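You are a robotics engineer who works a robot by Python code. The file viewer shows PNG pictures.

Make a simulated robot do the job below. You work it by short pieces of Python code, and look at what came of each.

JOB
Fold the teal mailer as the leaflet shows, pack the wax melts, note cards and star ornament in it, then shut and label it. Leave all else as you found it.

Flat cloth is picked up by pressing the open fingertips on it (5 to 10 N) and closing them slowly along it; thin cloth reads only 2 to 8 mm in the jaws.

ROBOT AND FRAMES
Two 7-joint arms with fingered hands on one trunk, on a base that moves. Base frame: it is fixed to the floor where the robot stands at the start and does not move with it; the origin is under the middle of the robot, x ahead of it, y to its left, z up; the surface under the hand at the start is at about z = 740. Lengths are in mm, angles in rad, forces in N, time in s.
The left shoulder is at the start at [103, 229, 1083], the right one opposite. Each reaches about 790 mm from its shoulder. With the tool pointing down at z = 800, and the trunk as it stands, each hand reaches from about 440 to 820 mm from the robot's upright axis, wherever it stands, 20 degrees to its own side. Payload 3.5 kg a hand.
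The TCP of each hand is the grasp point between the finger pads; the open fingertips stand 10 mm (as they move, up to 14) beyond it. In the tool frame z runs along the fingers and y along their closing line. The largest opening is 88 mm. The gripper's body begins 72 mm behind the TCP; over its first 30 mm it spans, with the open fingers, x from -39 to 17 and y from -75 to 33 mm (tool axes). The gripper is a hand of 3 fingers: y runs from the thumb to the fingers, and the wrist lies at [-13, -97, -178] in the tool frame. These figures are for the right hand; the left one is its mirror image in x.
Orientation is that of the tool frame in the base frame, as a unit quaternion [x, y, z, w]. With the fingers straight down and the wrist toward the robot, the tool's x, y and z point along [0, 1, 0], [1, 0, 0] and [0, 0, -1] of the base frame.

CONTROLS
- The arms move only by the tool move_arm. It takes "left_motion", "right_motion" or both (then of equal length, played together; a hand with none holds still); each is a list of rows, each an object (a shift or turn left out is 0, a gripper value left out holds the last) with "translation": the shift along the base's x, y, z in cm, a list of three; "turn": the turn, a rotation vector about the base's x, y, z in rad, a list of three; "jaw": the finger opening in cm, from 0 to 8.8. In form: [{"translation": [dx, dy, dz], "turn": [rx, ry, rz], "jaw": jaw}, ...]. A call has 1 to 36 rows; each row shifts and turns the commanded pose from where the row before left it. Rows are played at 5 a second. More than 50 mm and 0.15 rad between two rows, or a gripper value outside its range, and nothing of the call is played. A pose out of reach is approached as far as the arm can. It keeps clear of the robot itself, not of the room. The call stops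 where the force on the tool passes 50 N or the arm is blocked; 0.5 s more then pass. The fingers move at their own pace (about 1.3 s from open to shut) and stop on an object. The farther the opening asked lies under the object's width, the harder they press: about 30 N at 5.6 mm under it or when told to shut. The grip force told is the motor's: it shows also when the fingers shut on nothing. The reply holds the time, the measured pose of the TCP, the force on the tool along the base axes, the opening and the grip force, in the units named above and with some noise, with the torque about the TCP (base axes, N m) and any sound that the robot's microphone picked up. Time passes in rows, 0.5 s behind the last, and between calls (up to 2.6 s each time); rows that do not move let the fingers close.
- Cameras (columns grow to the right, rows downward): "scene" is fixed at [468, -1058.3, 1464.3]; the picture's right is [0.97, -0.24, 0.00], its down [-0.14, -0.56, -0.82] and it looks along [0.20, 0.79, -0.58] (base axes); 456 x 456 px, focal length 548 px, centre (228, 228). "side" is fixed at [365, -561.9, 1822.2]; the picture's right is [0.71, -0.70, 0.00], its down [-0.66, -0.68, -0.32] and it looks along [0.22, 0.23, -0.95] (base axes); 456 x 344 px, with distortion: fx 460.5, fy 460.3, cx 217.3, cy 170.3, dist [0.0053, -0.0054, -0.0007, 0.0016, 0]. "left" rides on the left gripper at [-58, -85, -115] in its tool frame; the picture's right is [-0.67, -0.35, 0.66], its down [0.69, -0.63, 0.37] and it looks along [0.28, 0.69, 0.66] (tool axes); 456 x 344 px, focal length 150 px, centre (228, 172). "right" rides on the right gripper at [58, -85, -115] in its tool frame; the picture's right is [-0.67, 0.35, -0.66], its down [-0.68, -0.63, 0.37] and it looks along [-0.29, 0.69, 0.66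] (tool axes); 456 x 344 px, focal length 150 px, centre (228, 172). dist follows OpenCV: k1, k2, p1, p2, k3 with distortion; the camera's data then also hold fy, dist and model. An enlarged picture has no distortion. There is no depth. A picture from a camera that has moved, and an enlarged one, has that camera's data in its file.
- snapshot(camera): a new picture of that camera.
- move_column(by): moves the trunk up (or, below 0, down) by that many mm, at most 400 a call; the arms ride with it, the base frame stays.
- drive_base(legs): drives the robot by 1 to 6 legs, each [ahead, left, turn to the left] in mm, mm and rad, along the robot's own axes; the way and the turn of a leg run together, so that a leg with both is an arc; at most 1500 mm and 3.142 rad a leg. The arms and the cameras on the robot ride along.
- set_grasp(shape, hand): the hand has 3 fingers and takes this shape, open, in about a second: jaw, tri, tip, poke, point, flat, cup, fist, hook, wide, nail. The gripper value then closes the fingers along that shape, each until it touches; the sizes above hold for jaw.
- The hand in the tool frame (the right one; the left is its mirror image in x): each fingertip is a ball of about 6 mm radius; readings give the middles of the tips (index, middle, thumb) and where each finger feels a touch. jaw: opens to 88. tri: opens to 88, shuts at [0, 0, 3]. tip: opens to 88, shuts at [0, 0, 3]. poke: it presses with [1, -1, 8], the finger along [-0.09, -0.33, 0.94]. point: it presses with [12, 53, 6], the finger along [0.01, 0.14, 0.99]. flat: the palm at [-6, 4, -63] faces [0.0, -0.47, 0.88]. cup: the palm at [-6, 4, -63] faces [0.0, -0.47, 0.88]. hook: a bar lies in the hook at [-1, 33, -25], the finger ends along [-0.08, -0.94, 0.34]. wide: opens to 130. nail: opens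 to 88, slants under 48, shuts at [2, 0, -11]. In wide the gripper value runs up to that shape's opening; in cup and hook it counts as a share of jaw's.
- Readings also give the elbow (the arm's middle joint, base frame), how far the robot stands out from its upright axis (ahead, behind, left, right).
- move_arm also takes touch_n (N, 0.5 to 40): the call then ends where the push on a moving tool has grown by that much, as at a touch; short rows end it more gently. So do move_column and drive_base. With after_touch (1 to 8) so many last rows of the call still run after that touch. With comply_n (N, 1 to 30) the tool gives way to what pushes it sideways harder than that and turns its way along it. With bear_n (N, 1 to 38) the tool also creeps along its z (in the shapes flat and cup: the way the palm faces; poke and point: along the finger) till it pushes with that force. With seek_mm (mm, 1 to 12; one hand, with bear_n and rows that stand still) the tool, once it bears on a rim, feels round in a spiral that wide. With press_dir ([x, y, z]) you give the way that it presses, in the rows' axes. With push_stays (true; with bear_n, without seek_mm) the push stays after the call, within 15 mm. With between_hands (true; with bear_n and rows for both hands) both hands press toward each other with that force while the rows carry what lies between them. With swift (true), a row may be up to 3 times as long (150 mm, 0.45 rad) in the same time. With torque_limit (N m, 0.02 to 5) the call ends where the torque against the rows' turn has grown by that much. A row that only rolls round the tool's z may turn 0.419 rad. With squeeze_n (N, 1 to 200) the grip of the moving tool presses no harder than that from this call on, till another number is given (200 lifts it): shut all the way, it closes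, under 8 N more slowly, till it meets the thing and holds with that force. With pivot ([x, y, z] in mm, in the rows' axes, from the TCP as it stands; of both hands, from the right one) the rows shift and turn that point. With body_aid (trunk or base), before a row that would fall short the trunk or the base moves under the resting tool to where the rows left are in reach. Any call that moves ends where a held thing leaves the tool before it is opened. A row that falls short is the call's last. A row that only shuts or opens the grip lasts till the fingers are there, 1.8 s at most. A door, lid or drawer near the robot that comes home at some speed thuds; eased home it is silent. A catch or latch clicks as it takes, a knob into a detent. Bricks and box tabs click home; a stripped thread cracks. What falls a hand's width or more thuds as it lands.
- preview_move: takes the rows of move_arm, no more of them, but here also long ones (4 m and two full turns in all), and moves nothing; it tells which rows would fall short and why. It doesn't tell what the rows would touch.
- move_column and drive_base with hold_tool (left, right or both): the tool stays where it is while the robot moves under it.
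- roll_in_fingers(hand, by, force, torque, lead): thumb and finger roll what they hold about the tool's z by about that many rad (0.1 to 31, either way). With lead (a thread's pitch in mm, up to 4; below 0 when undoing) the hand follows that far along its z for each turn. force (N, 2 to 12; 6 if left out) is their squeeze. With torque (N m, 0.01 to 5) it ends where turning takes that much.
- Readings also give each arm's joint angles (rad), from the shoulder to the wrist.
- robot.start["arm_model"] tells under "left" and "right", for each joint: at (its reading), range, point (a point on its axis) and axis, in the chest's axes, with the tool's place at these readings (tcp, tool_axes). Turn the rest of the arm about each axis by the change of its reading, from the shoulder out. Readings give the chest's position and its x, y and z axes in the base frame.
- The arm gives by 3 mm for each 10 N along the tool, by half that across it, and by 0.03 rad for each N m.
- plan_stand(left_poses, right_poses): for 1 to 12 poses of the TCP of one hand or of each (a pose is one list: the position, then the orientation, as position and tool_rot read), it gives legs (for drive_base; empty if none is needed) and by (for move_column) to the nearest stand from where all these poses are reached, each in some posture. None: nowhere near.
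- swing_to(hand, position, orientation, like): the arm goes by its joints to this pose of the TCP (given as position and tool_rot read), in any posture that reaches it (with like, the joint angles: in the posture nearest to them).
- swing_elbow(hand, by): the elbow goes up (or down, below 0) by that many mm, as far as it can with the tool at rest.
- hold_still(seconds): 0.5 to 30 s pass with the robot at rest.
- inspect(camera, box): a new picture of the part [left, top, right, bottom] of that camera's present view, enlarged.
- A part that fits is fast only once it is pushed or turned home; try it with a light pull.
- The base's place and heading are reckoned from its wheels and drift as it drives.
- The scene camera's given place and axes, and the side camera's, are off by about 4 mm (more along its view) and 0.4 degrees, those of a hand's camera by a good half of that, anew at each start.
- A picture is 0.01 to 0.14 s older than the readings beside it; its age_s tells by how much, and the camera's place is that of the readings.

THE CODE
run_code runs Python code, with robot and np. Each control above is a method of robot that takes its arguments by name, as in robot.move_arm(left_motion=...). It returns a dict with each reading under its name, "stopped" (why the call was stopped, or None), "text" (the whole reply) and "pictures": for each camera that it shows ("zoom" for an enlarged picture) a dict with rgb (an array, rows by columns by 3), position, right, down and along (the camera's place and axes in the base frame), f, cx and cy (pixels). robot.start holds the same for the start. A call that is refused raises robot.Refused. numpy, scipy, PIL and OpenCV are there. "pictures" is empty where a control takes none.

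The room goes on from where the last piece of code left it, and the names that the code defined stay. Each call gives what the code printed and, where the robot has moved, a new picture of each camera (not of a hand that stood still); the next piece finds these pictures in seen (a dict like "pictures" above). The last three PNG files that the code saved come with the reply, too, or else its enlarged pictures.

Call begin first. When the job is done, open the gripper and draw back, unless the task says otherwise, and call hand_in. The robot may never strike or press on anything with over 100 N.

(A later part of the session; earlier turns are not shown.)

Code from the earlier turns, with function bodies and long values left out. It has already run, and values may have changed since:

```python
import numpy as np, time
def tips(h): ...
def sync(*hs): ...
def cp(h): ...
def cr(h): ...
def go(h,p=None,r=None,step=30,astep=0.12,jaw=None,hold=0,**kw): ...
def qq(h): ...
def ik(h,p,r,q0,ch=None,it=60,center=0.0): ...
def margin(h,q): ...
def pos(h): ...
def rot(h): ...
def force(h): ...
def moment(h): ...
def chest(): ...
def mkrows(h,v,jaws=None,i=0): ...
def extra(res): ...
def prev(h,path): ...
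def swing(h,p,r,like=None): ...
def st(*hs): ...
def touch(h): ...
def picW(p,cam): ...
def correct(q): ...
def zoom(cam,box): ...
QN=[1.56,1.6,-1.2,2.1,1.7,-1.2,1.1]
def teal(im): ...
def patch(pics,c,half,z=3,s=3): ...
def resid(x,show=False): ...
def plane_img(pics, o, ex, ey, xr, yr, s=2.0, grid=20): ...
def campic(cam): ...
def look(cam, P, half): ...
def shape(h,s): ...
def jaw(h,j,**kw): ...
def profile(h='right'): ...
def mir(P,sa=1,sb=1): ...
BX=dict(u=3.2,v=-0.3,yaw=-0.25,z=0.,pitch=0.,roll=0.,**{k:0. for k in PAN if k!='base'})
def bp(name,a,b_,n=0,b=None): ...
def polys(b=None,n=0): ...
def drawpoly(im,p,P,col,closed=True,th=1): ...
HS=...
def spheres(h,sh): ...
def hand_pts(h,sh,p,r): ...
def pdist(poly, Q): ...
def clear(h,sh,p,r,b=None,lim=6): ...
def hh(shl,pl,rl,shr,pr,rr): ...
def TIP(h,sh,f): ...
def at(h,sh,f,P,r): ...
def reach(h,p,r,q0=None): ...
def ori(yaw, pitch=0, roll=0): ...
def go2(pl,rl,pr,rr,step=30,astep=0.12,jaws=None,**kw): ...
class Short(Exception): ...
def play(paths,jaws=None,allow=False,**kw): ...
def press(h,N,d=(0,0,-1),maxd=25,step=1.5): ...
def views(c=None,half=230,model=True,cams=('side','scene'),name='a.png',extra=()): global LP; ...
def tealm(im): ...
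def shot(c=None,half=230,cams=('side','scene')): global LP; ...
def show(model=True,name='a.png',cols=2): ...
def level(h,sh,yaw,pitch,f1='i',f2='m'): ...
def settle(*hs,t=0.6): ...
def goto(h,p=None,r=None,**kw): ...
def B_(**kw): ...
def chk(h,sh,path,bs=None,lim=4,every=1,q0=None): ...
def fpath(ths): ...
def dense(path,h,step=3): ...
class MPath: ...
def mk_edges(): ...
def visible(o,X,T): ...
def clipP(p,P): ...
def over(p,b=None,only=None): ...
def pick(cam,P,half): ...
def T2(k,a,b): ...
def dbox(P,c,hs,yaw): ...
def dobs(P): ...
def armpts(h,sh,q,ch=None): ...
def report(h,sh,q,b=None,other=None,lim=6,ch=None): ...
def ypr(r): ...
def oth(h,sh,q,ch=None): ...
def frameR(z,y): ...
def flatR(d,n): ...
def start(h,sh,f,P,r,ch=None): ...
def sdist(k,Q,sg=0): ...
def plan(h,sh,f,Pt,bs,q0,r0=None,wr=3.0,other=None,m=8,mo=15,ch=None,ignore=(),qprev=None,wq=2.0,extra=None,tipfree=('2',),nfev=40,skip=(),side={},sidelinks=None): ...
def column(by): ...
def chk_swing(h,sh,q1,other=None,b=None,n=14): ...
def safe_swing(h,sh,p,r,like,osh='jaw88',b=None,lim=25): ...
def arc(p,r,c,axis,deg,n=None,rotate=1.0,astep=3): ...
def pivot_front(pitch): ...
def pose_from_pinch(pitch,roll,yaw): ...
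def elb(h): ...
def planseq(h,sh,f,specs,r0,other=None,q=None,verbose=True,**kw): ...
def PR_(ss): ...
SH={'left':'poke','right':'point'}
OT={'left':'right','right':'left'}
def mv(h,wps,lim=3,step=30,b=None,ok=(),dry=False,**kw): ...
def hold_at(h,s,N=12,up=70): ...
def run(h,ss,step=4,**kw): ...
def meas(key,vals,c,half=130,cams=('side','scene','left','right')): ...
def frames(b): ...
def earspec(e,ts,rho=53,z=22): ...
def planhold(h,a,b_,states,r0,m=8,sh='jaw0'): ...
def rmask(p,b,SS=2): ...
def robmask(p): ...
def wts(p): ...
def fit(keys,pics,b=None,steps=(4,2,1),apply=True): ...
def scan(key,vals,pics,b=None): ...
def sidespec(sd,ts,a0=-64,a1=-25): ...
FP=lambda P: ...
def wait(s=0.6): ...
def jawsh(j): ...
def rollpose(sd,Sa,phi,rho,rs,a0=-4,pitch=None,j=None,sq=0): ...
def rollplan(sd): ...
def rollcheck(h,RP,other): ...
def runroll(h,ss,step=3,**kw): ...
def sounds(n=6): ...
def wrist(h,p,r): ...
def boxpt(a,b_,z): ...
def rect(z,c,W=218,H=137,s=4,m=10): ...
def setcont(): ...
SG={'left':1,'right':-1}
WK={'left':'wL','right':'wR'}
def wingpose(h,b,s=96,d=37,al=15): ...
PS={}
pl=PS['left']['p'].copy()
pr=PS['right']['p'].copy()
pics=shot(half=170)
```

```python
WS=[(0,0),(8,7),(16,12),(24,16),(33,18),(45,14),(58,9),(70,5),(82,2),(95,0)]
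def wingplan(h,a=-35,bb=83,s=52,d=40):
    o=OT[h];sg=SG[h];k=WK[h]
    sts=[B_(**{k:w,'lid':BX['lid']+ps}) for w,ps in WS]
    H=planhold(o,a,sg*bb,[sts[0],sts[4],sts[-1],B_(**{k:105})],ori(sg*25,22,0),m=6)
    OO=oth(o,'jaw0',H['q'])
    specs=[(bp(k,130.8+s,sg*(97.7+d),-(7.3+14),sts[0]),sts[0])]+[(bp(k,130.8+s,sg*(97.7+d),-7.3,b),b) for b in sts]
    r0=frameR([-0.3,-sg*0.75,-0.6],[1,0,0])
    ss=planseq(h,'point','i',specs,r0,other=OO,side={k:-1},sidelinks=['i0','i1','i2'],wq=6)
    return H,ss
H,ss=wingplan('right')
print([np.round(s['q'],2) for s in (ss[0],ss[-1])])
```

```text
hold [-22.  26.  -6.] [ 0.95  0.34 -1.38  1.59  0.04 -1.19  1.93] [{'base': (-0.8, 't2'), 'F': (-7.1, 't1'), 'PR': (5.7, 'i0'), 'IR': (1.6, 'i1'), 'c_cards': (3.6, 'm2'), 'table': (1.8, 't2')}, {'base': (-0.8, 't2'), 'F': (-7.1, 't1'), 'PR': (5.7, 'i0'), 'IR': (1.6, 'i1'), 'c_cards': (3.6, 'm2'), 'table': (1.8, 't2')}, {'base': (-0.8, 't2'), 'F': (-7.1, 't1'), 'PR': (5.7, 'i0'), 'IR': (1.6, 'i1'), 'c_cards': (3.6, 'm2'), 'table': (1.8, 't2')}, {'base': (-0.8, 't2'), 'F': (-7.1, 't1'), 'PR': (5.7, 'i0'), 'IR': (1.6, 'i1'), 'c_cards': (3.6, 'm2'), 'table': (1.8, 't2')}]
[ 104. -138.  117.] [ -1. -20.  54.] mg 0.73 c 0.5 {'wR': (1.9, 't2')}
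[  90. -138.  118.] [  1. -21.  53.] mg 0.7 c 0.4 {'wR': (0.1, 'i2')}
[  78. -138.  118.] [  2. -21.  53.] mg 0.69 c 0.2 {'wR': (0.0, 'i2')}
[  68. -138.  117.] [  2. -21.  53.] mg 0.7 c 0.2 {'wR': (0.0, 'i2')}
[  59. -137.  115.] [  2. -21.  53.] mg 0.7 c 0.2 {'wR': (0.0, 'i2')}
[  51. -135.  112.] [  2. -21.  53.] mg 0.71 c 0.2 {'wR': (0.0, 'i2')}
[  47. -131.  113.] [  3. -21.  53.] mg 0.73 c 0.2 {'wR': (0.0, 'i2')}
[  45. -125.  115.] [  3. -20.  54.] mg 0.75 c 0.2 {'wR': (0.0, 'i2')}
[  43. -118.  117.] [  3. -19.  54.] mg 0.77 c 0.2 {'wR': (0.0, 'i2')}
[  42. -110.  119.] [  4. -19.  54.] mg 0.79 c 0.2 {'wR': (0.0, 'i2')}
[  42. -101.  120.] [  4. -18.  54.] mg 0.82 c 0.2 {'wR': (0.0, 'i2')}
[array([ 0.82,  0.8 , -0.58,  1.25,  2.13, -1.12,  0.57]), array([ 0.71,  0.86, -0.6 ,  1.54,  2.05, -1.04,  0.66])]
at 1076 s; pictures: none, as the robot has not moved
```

```python
print(HS['point'])
def wingplan(h,a=-18,bb=83,s=52,d=40,zx=-0.55):
    o=OT[h];sg=SG[h];k=WK[h]
    sts=[B_(**{k:w,'lid':BX['lid']+ps}) for w,ps in WS]
    P=bp('base',a,sg*bb,7.6);r0=ori(sg*30,15,0);q,_=ik(o,at(o,'jaw0','i',P,r0),r0,QN,center=.5)
    hs=[sts[0],sts[4],sts[-1],B_(**{k:105})]
    H=plan(o,'jaw0','i',P,hs,q,r0,m=6,wr=6,ignore=['m2','t2'],mo=4)
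    print('hold',ypr(H['r']),H['q'],[report(o,'jaw0',H['q'],b,lim=8) for b in (hs[0],hs[-1])])
    OO=oth(o,'jaw0',H['q'])
    specs=[(bp(k,130.8+s,sg*(97.7+d),-(7.3+14),sts[0]),sts[0])]+[(bp(k,130.8+s,sg*(97.7+d),-7.3,b),b) for b in sts]
    r0=frameR([zx,-sg*0.7,-0.5],[1,0,0])
    ss=planseq(h,'point','i',specs,r0,other=OO,side={k:-1},sidelinks=['i0','i1','i2'],wq=6,verbose=False)
    for s_,(P,b) in zip(ss,specs): print(np.round(P),ypr(s_['r']),round(margin(h,s_['q']),2),report(h,'point',s_['q'],b,OO,lim=20),clear(h,'point',s_['p'],s_['r'],b,lim=-1))
    return H,ss,specs
H,ss,specs=wingplan('right')
```

```text
{'i': [(10, 24, -67), (11, 43, -35), (11, 50, -14), (11.5, 53, 0.6)], 'm': [(-9, 28, -69), (-9, 18, -26), (-9, -6, -34), (-8, -6, -48)], 't': [(3, -20, -74), (8, -17, -42), (12, 7, -23), (14.7, 26, -23)]}
hold [-16.  11.  -7.] [ 1.09  0.32 -1.33  1.48  0.51 -1.22  1.79] [{'base': (-0.7, 'm2'), 'F': (5.8, 't0'), 'PR': (7.5, 'i0'), 'IR': (5.0, 'i0'), 'c_cards': (-2.1, 'm2'), 'c_wax': (2.4, 't1'), 'table': (1.9, 'm2')}, {'base': (-0.7, 'm2'), 'F': (5.8, 't0'), 'PR': (7.5, 'i0'), 'IR': (5.0, 'i0'), 'c_cards': (-2.1, 'm2'), 'c_wax': (2.4, 't1'), 'table': (1.9, 'm2')}]
[ 104. -138.  117.] [ -0. -33.  54.] 0.75 {'wR': (8.1, 't2')} {}
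[  90. -138.  118.] [  3. -32.  55.] 0.71 {'wR': (0.0, 'i2')} {}
[  78. -138.  118.] [  4. -33.  56.] 0.67 {'wR': (0.0, 'i2')} {}
[  68. -138.  117.] [  4. -34.  56.] 0.65 {'wR': (0.0, 'i2')} {}
[  59. -137.  115.] [  4. -35.  57.] 0.64 {'wR': (0.0, 'i2')} {}
[  51. -135.  112.] [  3. -35.  57.] 0.63 {'wR': (0.0, 'i2')} {}
[  47. -131.  113.] [  3. -35.  57.] 0.64 {'wR': (0.0, 'i2')} {}
[  45. -125.  115.] [  3. -35.  57.] 0.65 {'wR': (0.0, 'i2')} {}
[  43. -118.  117.] [  3. -35.  57.] 0.66 {'wR': (0.0, 'i2')} {}
[  42. -110.  119.] [  3. -35.  57.] 0.68 {'wR': (0.0, 'i2')} {}
[  42. -101.  120.] [  2. -35.  57.] 0.7 {'wR': (0.0, 'i2')} {}
at 1076 s; pictures: none, as the robot has not moved
```

```python
H,ss,specs=wingplan('right',a=-18,bb=88,zx=-0.4)
for dz in (10,25,45,70):
    q,_=ik('left',H['p']+[0,0,dz],H['r'],H['q']);print(dz,report('left','jaw0',q,lim=6))
```

```text
hold [-16.  12. -13.] [ 1.1   0.35 -1.36  1.49  0.46 -1.11  1.87] [{'base': (-2.0, 'm2'), 'F': (6.0, 't0'), 'IR': (4.0, 'i1'), 'c_cards': (1.8, 'm2'), 'c_wax': (3.0, 't1'), 'table': (0.6, 'm2')}, {'base': (-2.0, 'm2'), 'F': (6.0, 't0'), 'IR': (4.0, 'i1'), 'c_cards': (1.8, 'm2'), 'c_wax': (3.0, 't1'), 'table': (0.6, 'm2')}]
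[ 104. -138.  117.] [ -0. -25.  54.] 0.76 {'wR': (4.7, 't2')} {}
[  90. -138.  118.] [  2. -25.  55.] 0.73 {'wR': (0.0, 'i2')} {}
[  78. -138.  118.] [  2. -26.  55.] 0.7 {'wR': (0.0, 'i2')} {}
[  68. -138.  117.] [  3. -26.  56.] 0.69 {'wR': (0.0, 'i2')} {}
[  59. -137.  115.] [  2. -27.  56.] 0.69 {'wR': (0.0, 'i2')} {}
[  51. -135.  112.] [  2. -27.  56.] 0.69 {'wR': (0.0, 'i2')} {}
[  47. -131.  113.] [  2. -27.  56.] 0.7 {'wR': (0.0, 'i2')} {}
[  45. -125.  115.] [  3. -27.  56.] 0.71 {'wR': (0.0, 'i2')} {}
[  43. -118.  117.] [  3. -27.  57.] 0.73 {'wR': (0.0, 'i2')} {}
[  42. -110.  119.] [  3. -26.  57.] 0.74 {'wR': (0.0, 'i2')} {}
[  42. -101.  120.] [  3. -26.  57.] 0.77 {'wR': (0.0, 'i2')} {}
10 {'IR': (4.3, 'i1'), 'c_cards': (1.6, 'm2')}
25 {'PR': (5.7, 'i0'), 'IR': (4.1, 'i1')}
45 {'PR': (4.5, 'i1'), 'IR': (3.7, 'i1')}
70 {}
at 1076 s; pictures: none, as the robot has not moved
```

```python
sync('left','right')
mv('right',[([-30,-260,140],ori(50,-5,10)),(ss[0]['p']+[10,-70,25],ss[0]['r'])],lim=8)
shape('right','point');SH['right']='point'
mv('left',[([-60,60,130],ori(-50,5,5)),(H['p']+[0,0,95],H['r'])],lim=6)
goto('left',H['p']+[0,0,70],H['r']);goto('left',H['p']+[0,0,25],H['r'],step=6,touch_n=4)
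st();print(tips('left'),H['p'])
LP={k:look(k,bp('base',-18,-80,20),90) for k in ('side','scene','left','right')};show(False)
```

```text
L p [-11.1 -78.4  32.4] err [-0.8  1.  -2.3] F [-0.3  0.5 -0.4] gap 0.0 gf 24.4 q [ 0.79  0.23 -0.93  1.57  0.41 -1.23  1.42] touch None
R p [  68.5 -232.8  145.6] err [ 2.2  0.7 -0.2] F [0.4 0.2 0.8] gap 0.2 gf 0.1 q [ 0.91  0.73 -0.29  0.93  2.24 -1.65  0.56] touch None
[[-15.46 -82.13  31.78]
 [ -7.72 -69.61  28.31]
 [ -8.74 -77.46  32.67]] [-10.3  -79.48   9.68]
at 1091 s; pictures: scene, right, left, side, a.png
```

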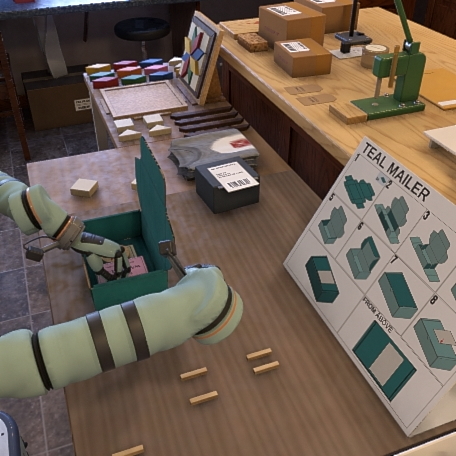

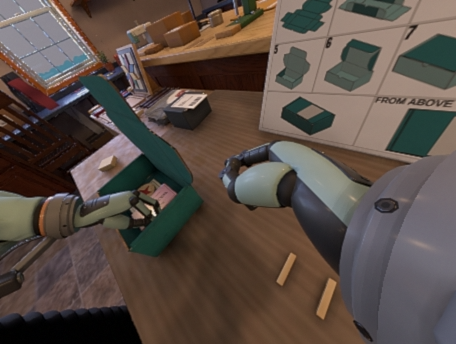

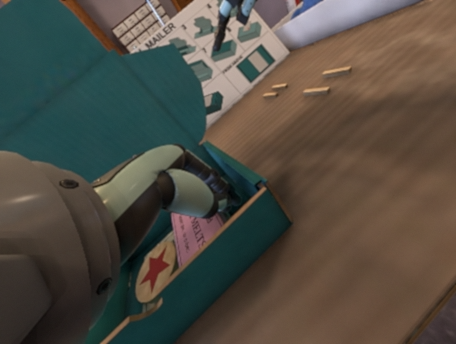

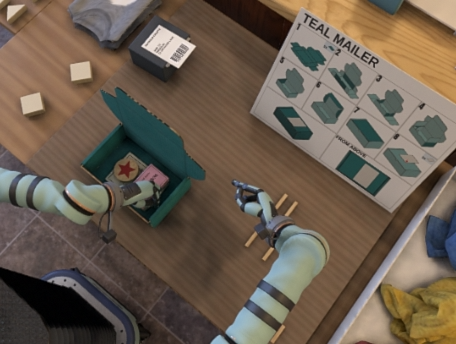

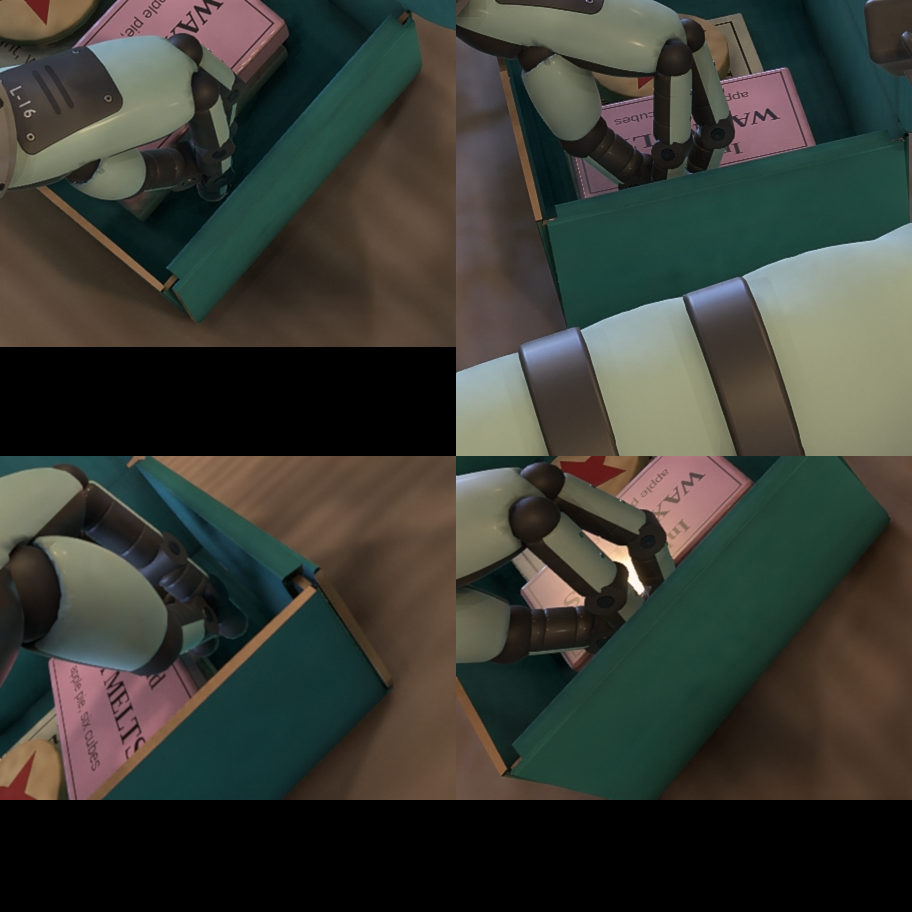

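```python
sync('left')
go('left',cp('left')+[0,-4.5,0],step=2,touch_n=4);go('left',cp('left')+[0,0,-12],step=3,touch_n=3);st('left')
press('left',14);st('left');print(tips('left'))
mv('right',[(ss[0]['p']+[6,-25,8],ss[0]['r']),ss[0]['p']],lim=3,step=12)
goto('right',ss[0]['p'],ss[0]['r']);st('right');print(tips('right')[0],specs[0][0])
LP={k:look(k,bp('base',50,-100,100),110) for k in ('side','scene','left','right')};show(False)
```

```text
L p [-10.2 -83.1  20.1] err [ 1.  -0.1 -0.3] F [-0.5 -0.3  0.2] gap 0.0 gf 25.2 q [ 0.79  0.21 -0.94  1.52  0.37 -1.19  1.42] touch None
press left 14.1
L p [ -8.6 -83.1  12.6] err [1.1 0.9 5.8] F [ 2.2 -2.3 14.7] gap 0.0 gf 25.0 q [ 0.78  0.2  -0.95  1.49  0.35 -1.16  1.41] touch  [-, [10.1, -1.4, 3.1], -]
[[-12.9  -86.73  11.95]
 [ -5.7  -74.1   11.16]
 [ -4.58 -82.13  14.36]]
R p [  57.3 -163.   120.4] err [ 1.   0.4 -0.4] F [ 0.4 -0.4 -0.8] gap 0.2 gf 0.0 q [ 0.84  0.64 -0.35  1.1   2.09 -1.48  0.63] touch None
[ 100.36 -138.64  116.28] [ 104.08 -138.13  116.84]
at 1106 s; pictures: scene, right, left, side, a.png
```

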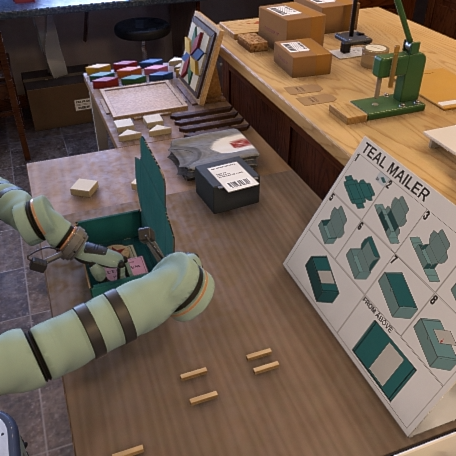

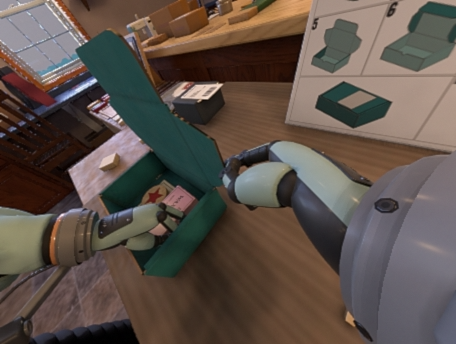

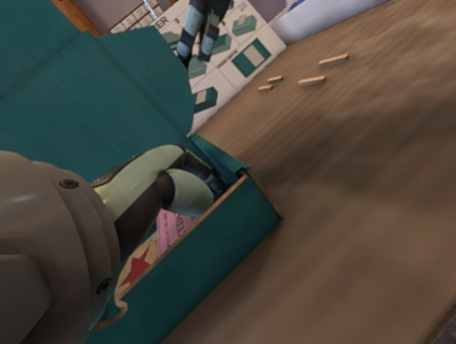

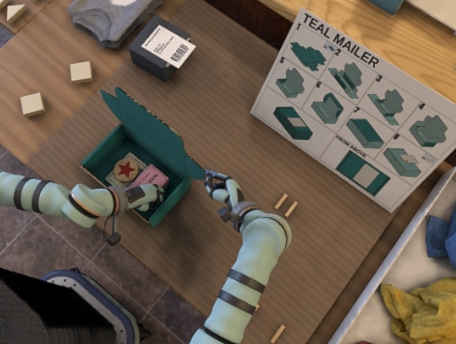

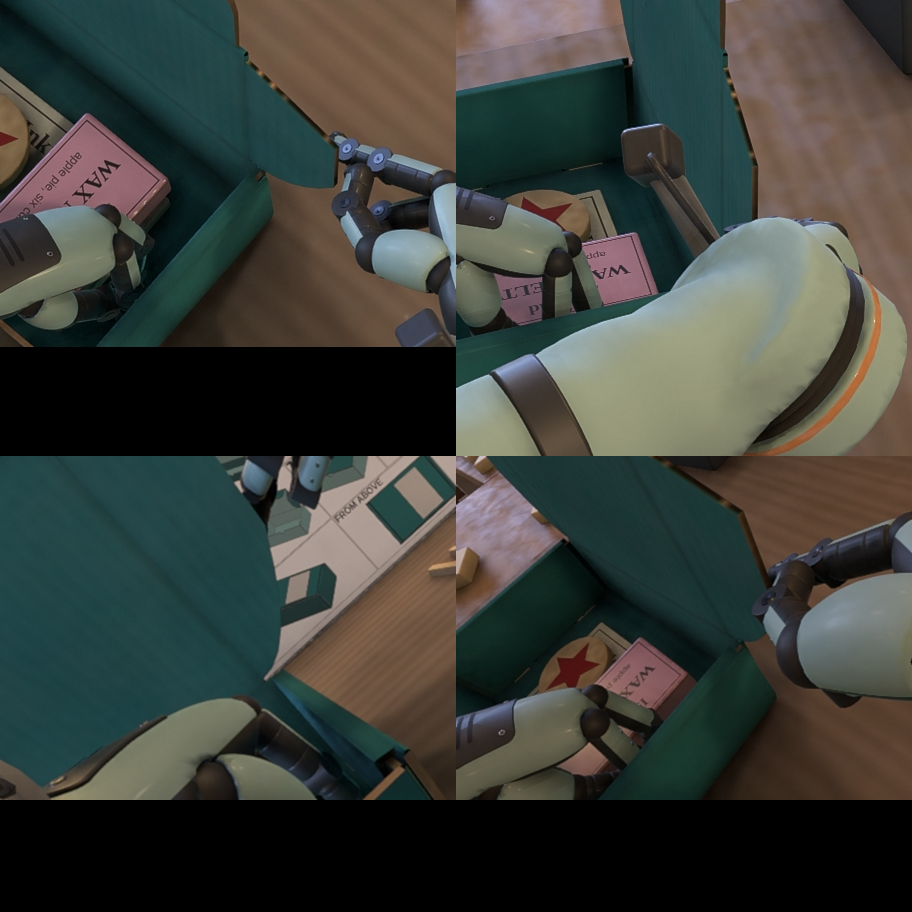

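```python
print(tips('right'))
r=run('right',ss[1:6],step=3,touch_n=8);wait();st();print(tips('right')[0],specs[5][0])
pics=shot(bp('base',40,-80,110),130,cams=('side','scene','left'))
b0=dict(BX);BX['wR']=33;BX['lid']=15
fit(['lid','wR'],pics,steps=(8,4,2,1));fit(['u','v','yaw','lid','wR'],pics,steps=(2,1));show()
```

```text
[[ 100.36 -138.64  116.28]
 [  72.14 -205.46  141.15]
 [  91.18 -161.97  137.39]]
L p [ -8.7 -82.6  12.6] err [1.  1.3 5.8] F [ 0.6 -0.6 15.1] gap 0.0 gf 24.6 q [ 0.78  0.2  -0.95  1.49  0.36 -1.16  1.41] touch  [-, [8.8, -0.4, 3.8], -]
R p [   6.7 -164.7  117. ] err [ 1.  -0.8  0.2] F [3.3 0.2 0.6] gap 80.3 gf 0.1 q [ 0.72  0.7  -0.34  1.29  2.16 -1.51  0.67] touch  [[12.3, 49.4, 3.2], -, -]
[  51.68 -137.08  112.7 ] [  51.43 -134.93  112.39]
{'lid': 16.0, 'wR': 28.0}
{'u': 12.4, 'v': 1.5, 'yaw': -0.9, 'lid': 16.0, 'wR': 27.0}
at 1111 s; pictures: scene, right, side, a.png
```

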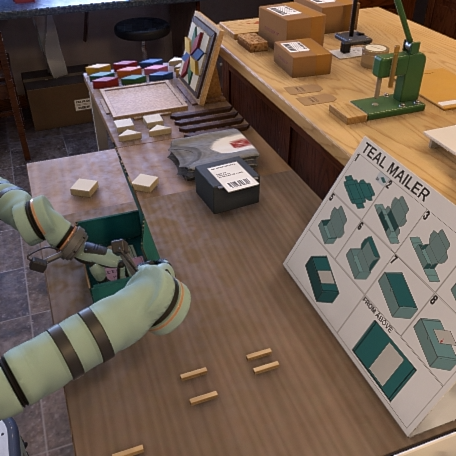

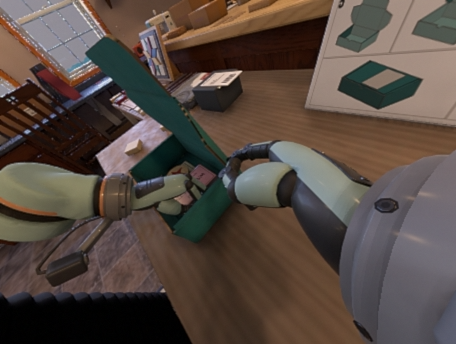

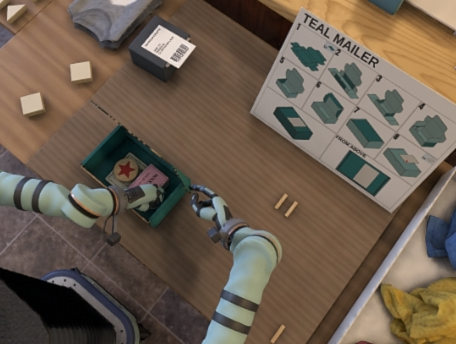

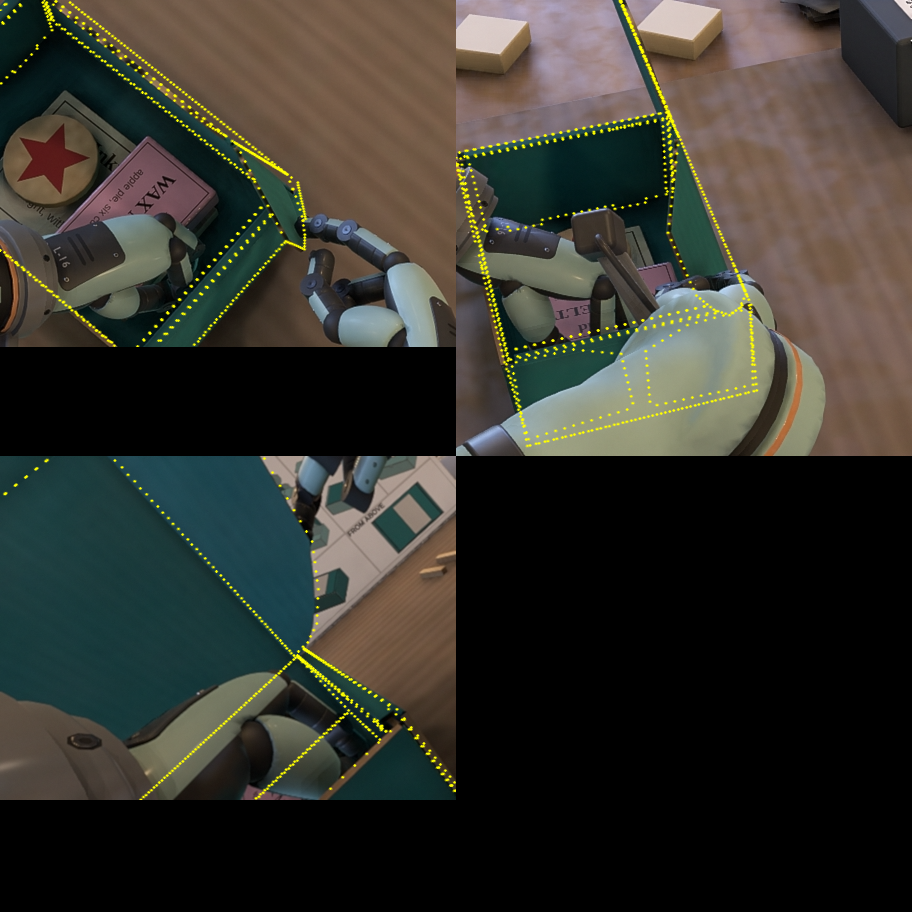

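```python
r=run('right',ss[6:9],step=3,touch_n=8);wait();st();print(tips('right')[0],specs[8][0])
pics=shot(bp('base',40,-80,110),130,cams=('side','scene','left'))
BX['wR']=62;BX['lid']=8
fit(['lid','wR'],pics,steps=(8,4,2,1));fit(['u','v','yaw','lid','wR'],pics,steps=(2,1));show()
```

```text
L p [ -8.7 -82.5  12.6] err [1.  1.4 5.8] F [ 0.6 -0.6 15. ] gap 0.0 gf 25.0 q [ 0.78  0.2  -0.95  1.49  0.36 -1.16  1.41] touch  [-, [9.2, -1.1, 3.1], -]
R p [  -0.4 -147.2  119.5] err [ 2.2 -0.2 -1.1] F [ 0.6 -3.4 -0.3] gap 80.3 gf 0.2 q [ 0.69  0.69 -0.35  1.37  2.12 -1.47  0.7 ] touch  [[16.4, 55.1, 5.3], -, -]
[  43.26 -119.48  116.86] [  43.15 -118.05  116.81]
{'lid': 9.0, 'wR': 63.0}
{'u': 12.4, 'v': 1.5, 'yaw': -0.9, 'lid': 9.0, 'wR': 63.0}
at 1114 s; pictures: scene, right, side, a.png
```

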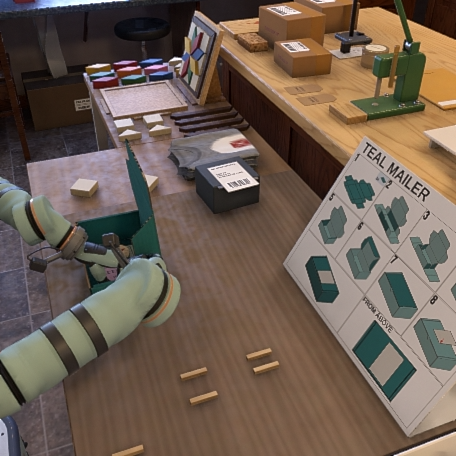

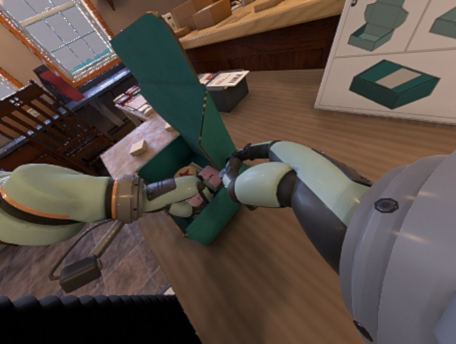

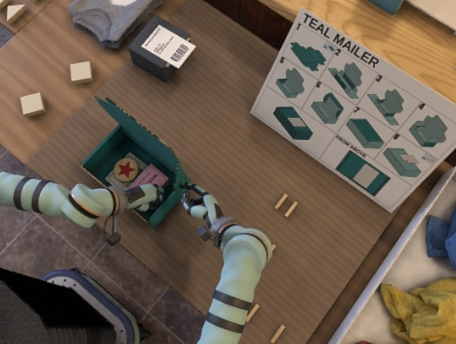

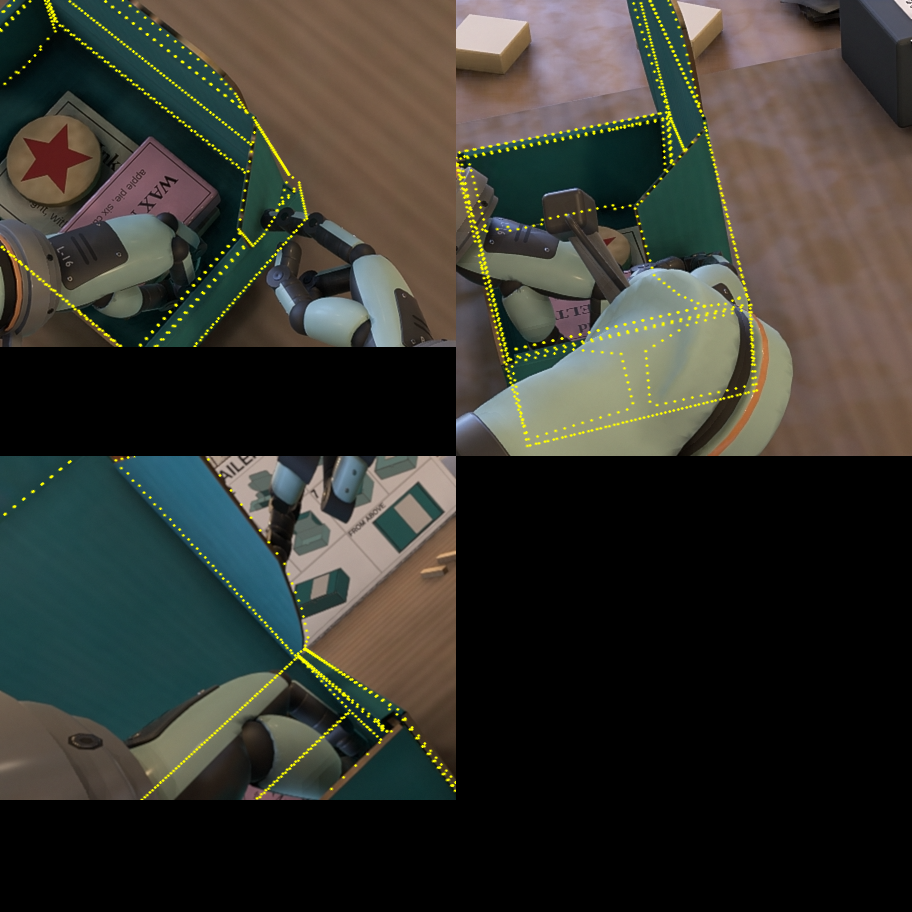

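```python
r=run('right',ss[9:],step=3,touch_n=8);wait();st('right');print(tips('right')[0],specs[-1][0])
pics=shot(bp('base',40,-80,110),130,cams=('side','scene','left'))
BX['wR']=90;BX['lid']=3
fit(['lid','wR'],pics,steps=(4,2,1));show()
```

```text
R p [  -2.2 -131.1  123.2] err [ 1.3 -1.1 -0.5] F [ 0.  -2.4 -1.1] gap 80.3 gf 0.1 q [ 0.7   0.67 -0.37  1.4   2.09 -1.43  0.73] touch  [[15.6, 56.7, 3.6], -, -]
[  43.73 -103.54  119.04] [  42.38 -101.31  120.11]
{'lid': 5.0, 'wR': 97.0}
at 1116 s; pictures: scene, right, side, a.png
```

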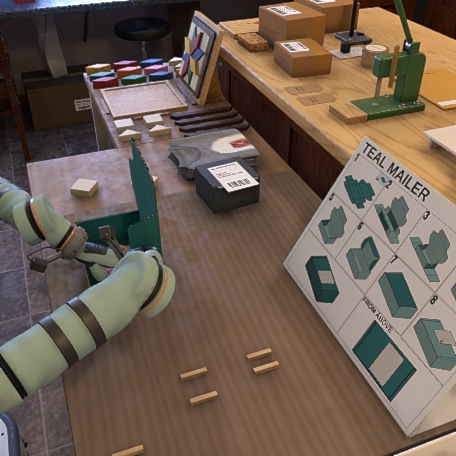

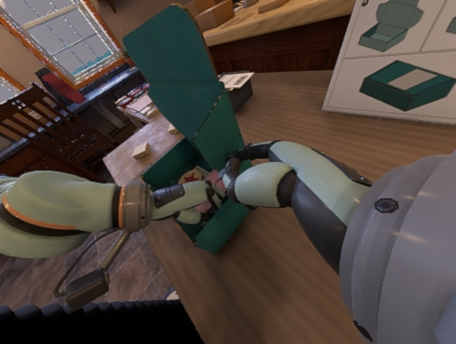

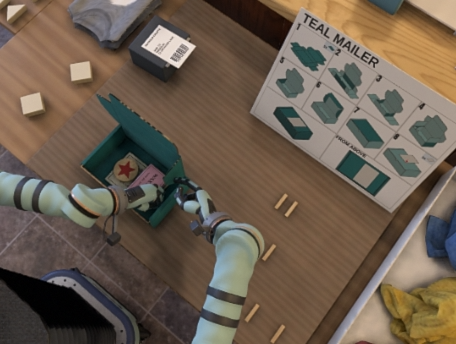

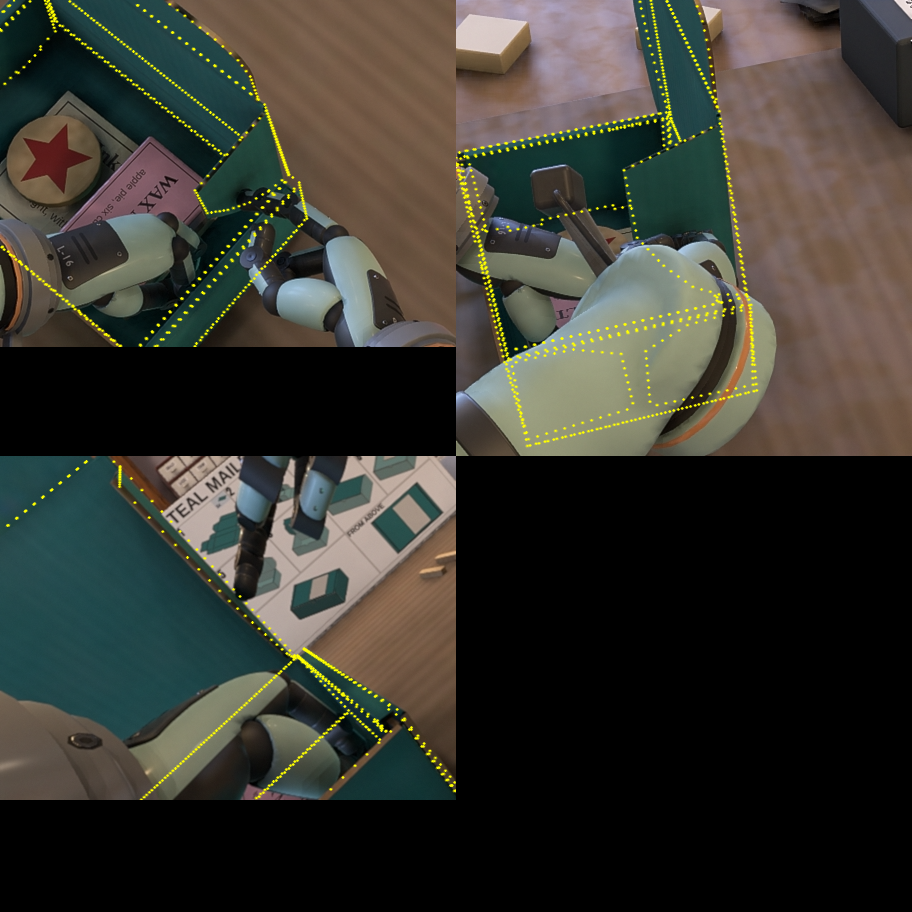

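```python
go('right',cp('right')+[0,-30,3],step=4);go('right',cp('right')+[-10,-60,25],step=15)
go('left',cp('left')+[0,0,14],step=4);go('left',cp('left')+[0,0,80],step=10)
BX['wR']=65
mv('left',[([-50,80,140],ori(-20,10,0)),([-30,250,150],ori(-25,0,-10))],lim=6)
pics=shot(bp('base',30,0,100),170,cams=('side','scene','right'))
fit(['lid','wR'],pics,steps=(4,2,1));fit(['u','v','yaw','lid','wR','wL'],pics,steps=(2,1,.5));setcont();show()
```

```text
{'lid': 5.0, 'wR': 64.0}
{'u': 12.9, 'v': 2.0, 'yaw': -1.3, 'lid': 5.0, 'wR': 63.0, 'wL': 3.0}
at 1125 s; pictures: scene, right, left, side, a.png
```

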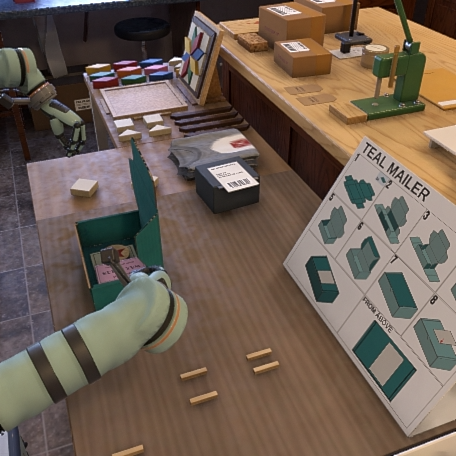

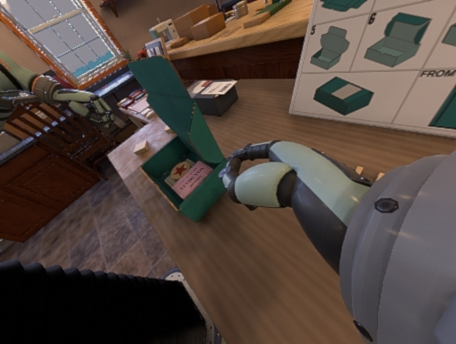

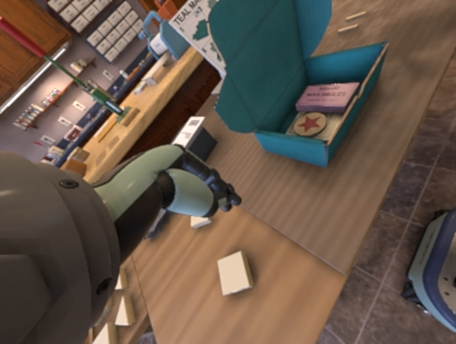

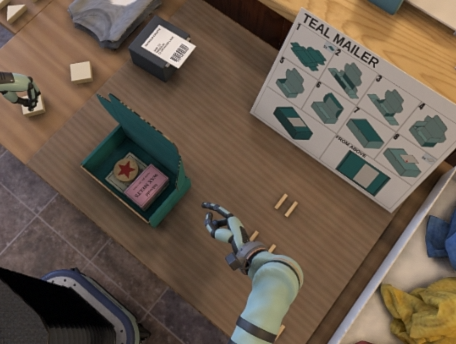

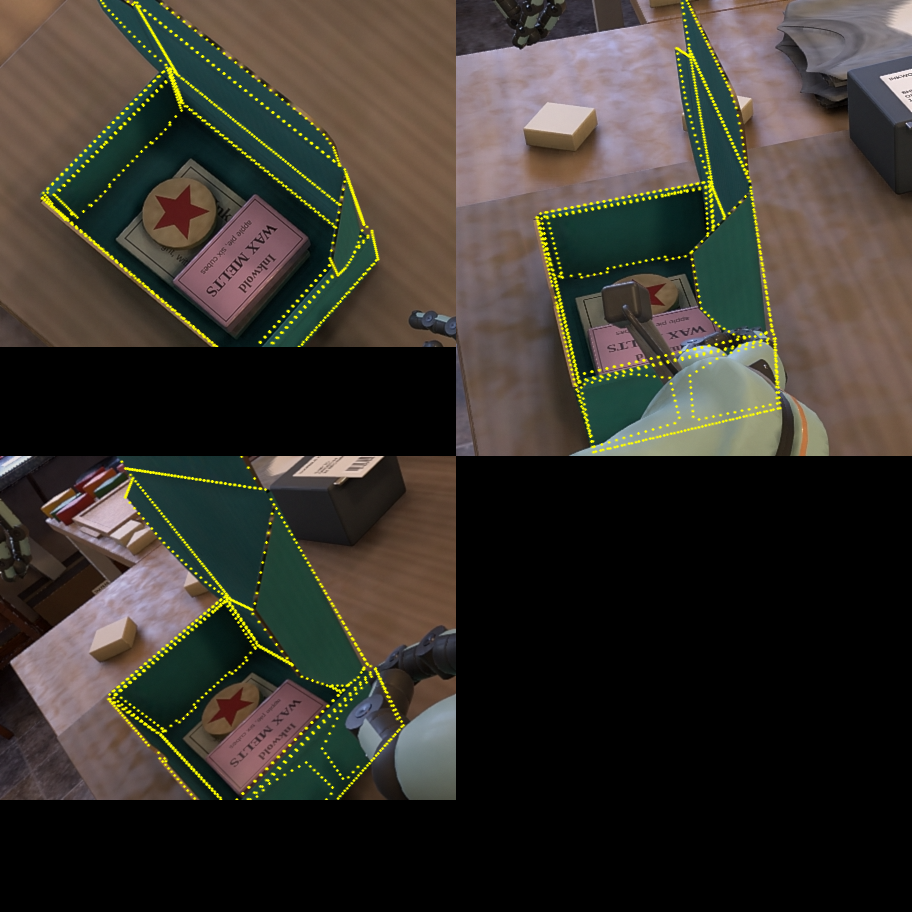

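```python
WS=[(0,0),(8,3),(16,7),(24,11),(33,12),(45,9),(58,5),(70,3),(82,1),(96,0)]
BX['wL']=0
H,ss,specs=wingplan('left',a=-18,bb=86,zx=-0.4)
for dz in (10,25,45,70):
    q,_=ik('right',H['p']+[0,0,dz],H['r'],H['q']);print(dz,report('right','jaw0',q,lim=6))
mv('right',[([-30,-230,150],ori(30,0,-10))],lim=8)
shape('right','jaw');jaw('right',0,squeeze_n=25);SH['right']='jaw0'
shape('left','point');SH['left']='point'
mv('left',[(ss[0]['p']+[10,70,25],ss[0]['r'])],lim=8)
mv('right',[([-60,-60,130],ori(30,5,0)),(H['p']+[0,0,95],H['r'])],lim=6)
goto('right',H['p']+[0,0,70],H['r']);goto('right',H['p']+[0,0,25],H['r'],step=6,touch_n=4)
st();print(tips('right'),H['p'])
LP={k:look(k,bp('base',-18,80,20),90) for k in ('side','scene','left','right')};show(False)
```

```text
hold [17. 13. 10.] [ 1.1   0.36 -1.37  1.49  0.45 -1.12  1.83] [{'base': (-1.6, 'm2'), 'F': (6.0, 't0'), 'IL': (5.4, 'i0'), 'c_cards': (6.2, 'm2'), 'c_star': (7.5, 'm2'), 'table': (1.0, 'm2')}, {'base': (-1.6, 'm2'), 'F': (6.0, 't0'), 'IL': (5.4, 'i0'), 'c_cards': (6.2, 'm2'), 'c_star': (7.5, 'm2'), 'table': (1.0, 'm2')}]
[104. 138. 119.] [  0. -25. -54.] 0.76 {'wL': (4.5, 't2')} {}
[ 90. 138. 118.] [ -1. -25. -55.] 0.73 {'wL': (0.0, 'i2')} {}
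[ 82. 139. 118.] [ -2. -26. -55.] 0.72 {'wL': (0.0, 'i2')} {}
[ 73. 139. 117.] [ -2. -26. -55.] 0.71 {'wL': (0.0, 'i2')} {}
[ 64. 138. 114.] [ -2. -27. -56.] 0.7 {'wL': (0.0, 'i2')} {}
[ 57. 137. 112.] [ -2. -27. -56.] 0.7 {'wL': (0.0, 'i2')} {}
[ 52. 133. 112.] [ -2. -27. -56.] 0.71 {'wL': (0.0, 'i2')} {}
[ 48. 127. 113.] [ -2. -27. -56.] 0.72 {'wL': (0.0, 'i2')} {}
[ 44. 120. 114.] [ -3. -27. -56.] 0.73 {'wL': (0.0, 'i2')} {}
[ 42. 113. 115.] [ -3. -27. -57.] 0.75 {'wL': (0.0, 'i2')} {}
[ 41. 103. 116.] [ -3. -27. -57.] 0.77 {'wL': (0.0, 'i2')} {}
10 {'IL': (5.1, 'i0')}
25 {'PL': (5.5, 'i0'), 'IL': (4.8, 'i1')}
45 {'PL': (5.5, 'i1'), 'IL': (4.7, 'i1')}
70 {}
L p [ 67.4 233.3 147.4] err [ 0.9  0.4 -0.7] F [-0.5  1.   0.3] gap 0.0 gf 0.1 q [ 0.91  0.76 -0.37  0.97  2.28 -1.59  0.56] touch None
R p [-6.4 80.7 33.3] err [ 0.4 -1.  -1.6] F [0.1 0.4 0.1] gap 0.0 gf 25.5 q [ 0.78  0.21 -0.91  1.56  0.38 -1.25  1.36] touch None
[[-9.16 85.84 31.35]
 [-2.42 73.49 30.72]
 [-5.   80.48 32.86]] [-6.83 81.75  9.86]
at 1146 s; pictures: scene, right, left, side, a.png
```

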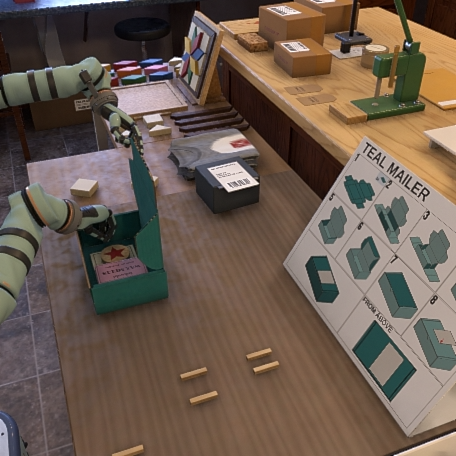

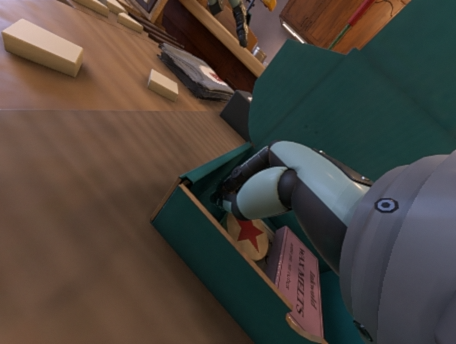

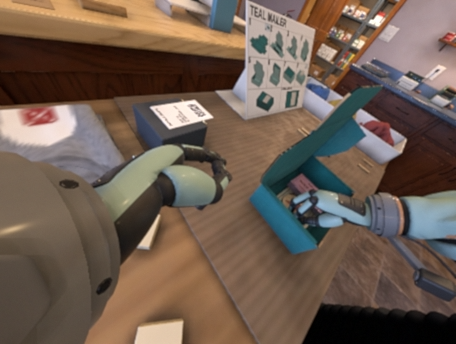

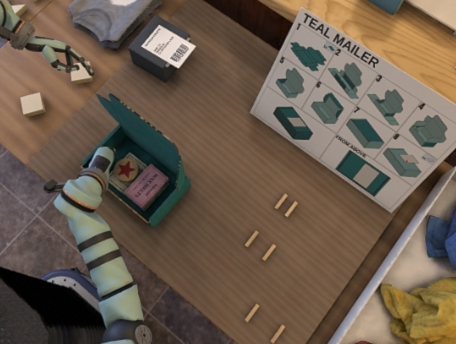

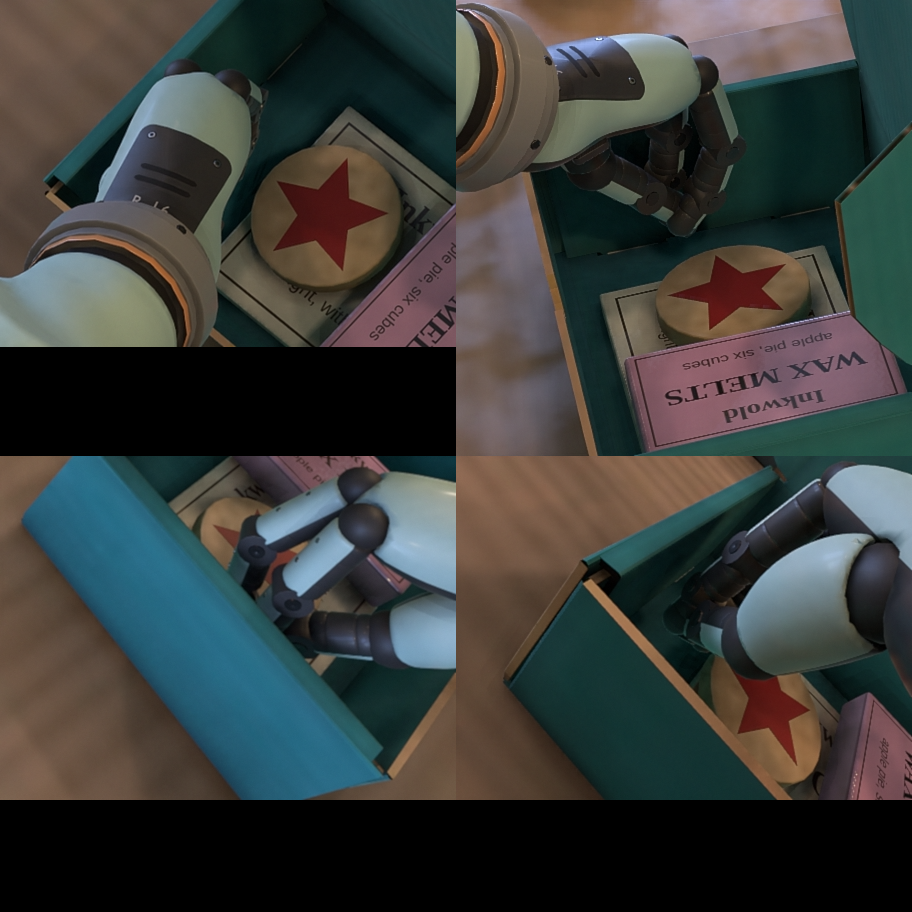

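```python
sync('right')
go('right',cp('right')+[0,1.5,-13],step=3,touch_n=3)
press('right',14);st('right');print(tips('right'))
mv('left',[(ss[0]['p']+[6,25,8],ss[0]['r']),ss[0]['p']],lim=3,step=12)
goto('left',ss[0]['p'],ss[0]['r']);print(tips('left')[0],specs[0][0])
r=run('left',ss[1:6],step=3,touch_n=8);wait();st('left');print(tips('left')[0],specs[5][0])
if not r['stopped'] and touch('left'):
    r=run('left',ss[6:9],step=3,touch_n=8);wait();st();print(tips('left')[0],specs[8][0])
pics=shot(bp('base',40,80,110),130,cams=('side','scene','right','left'))
BX['wL']=62;BX['lid']=8
fit(['lid','wL'],pics,steps=(8,4,2,1));fit(['u','v','yaw','lid','wL'],pics,steps=(2,1));show()
```

```text
press right 14.1
R p [-6.4 82.1 13.3] err [-0.5 -2.5  7.3] F [ 1.6 -1.7 15. ] gap 0.0 gf 25.1 q [ 0.76  0.19 -0.93  1.5   0.32 -1.18  1.36] touch  [-, [-8.5, 0.6, 4.8], -]
[[-9.09 87.23 11.3 ]
 [-2.24 75.28 11.72]
 [-4.93 81.88 12.87]]
[104.57 138.14 118.85] [104.27 137.58 119.14]
L p [ 12.7 163.4 116.5] err [ 1.6 -1.7 -0.3] F [2.4 0.6 2.1] gap 80.6 gf 0.1 q [ 0.74  0.73 -0.41  1.29  2.17 -1.44  0.64] touch  [[-12.2, 50.0, 2.7], -, -]
[ 58.87 135.54 111.96] [ 56.96 136.6  112.39]
L p [ -0.6 151.1 119.2] err [0.7 2.  1.1] F [1.5 3.2 0.4] gap 0.0 gf 0.0 q [ 0.71  0.72 -0.42  1.36  2.15 -1.4   0.67] touch  [[-15.1, 55.8, 3.6], -, -]
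R p [-6.5 82.2 13.3] err [-0.6 -2.3  7.3] F [ 0.7 -1.8 14.1] gap 0.0 gf 25.2 q [ 0.76  0.19 -0.93  1.5   0.32 -1.18  1.36] touch  [-, [-7.7, -0.2, 5.4], -]
[ 45.77 122.66 115.56] [ 44.49 120.19 114.13]
{'lid': 10.0, 'wL': 63.0}
{'u': 12.9, 'v': 2.0, 'yaw': -1.3, 'lid': 10.0, 'wL': 63.0}
at 1166 s; pictures: scene, right, left, side, a.png
```

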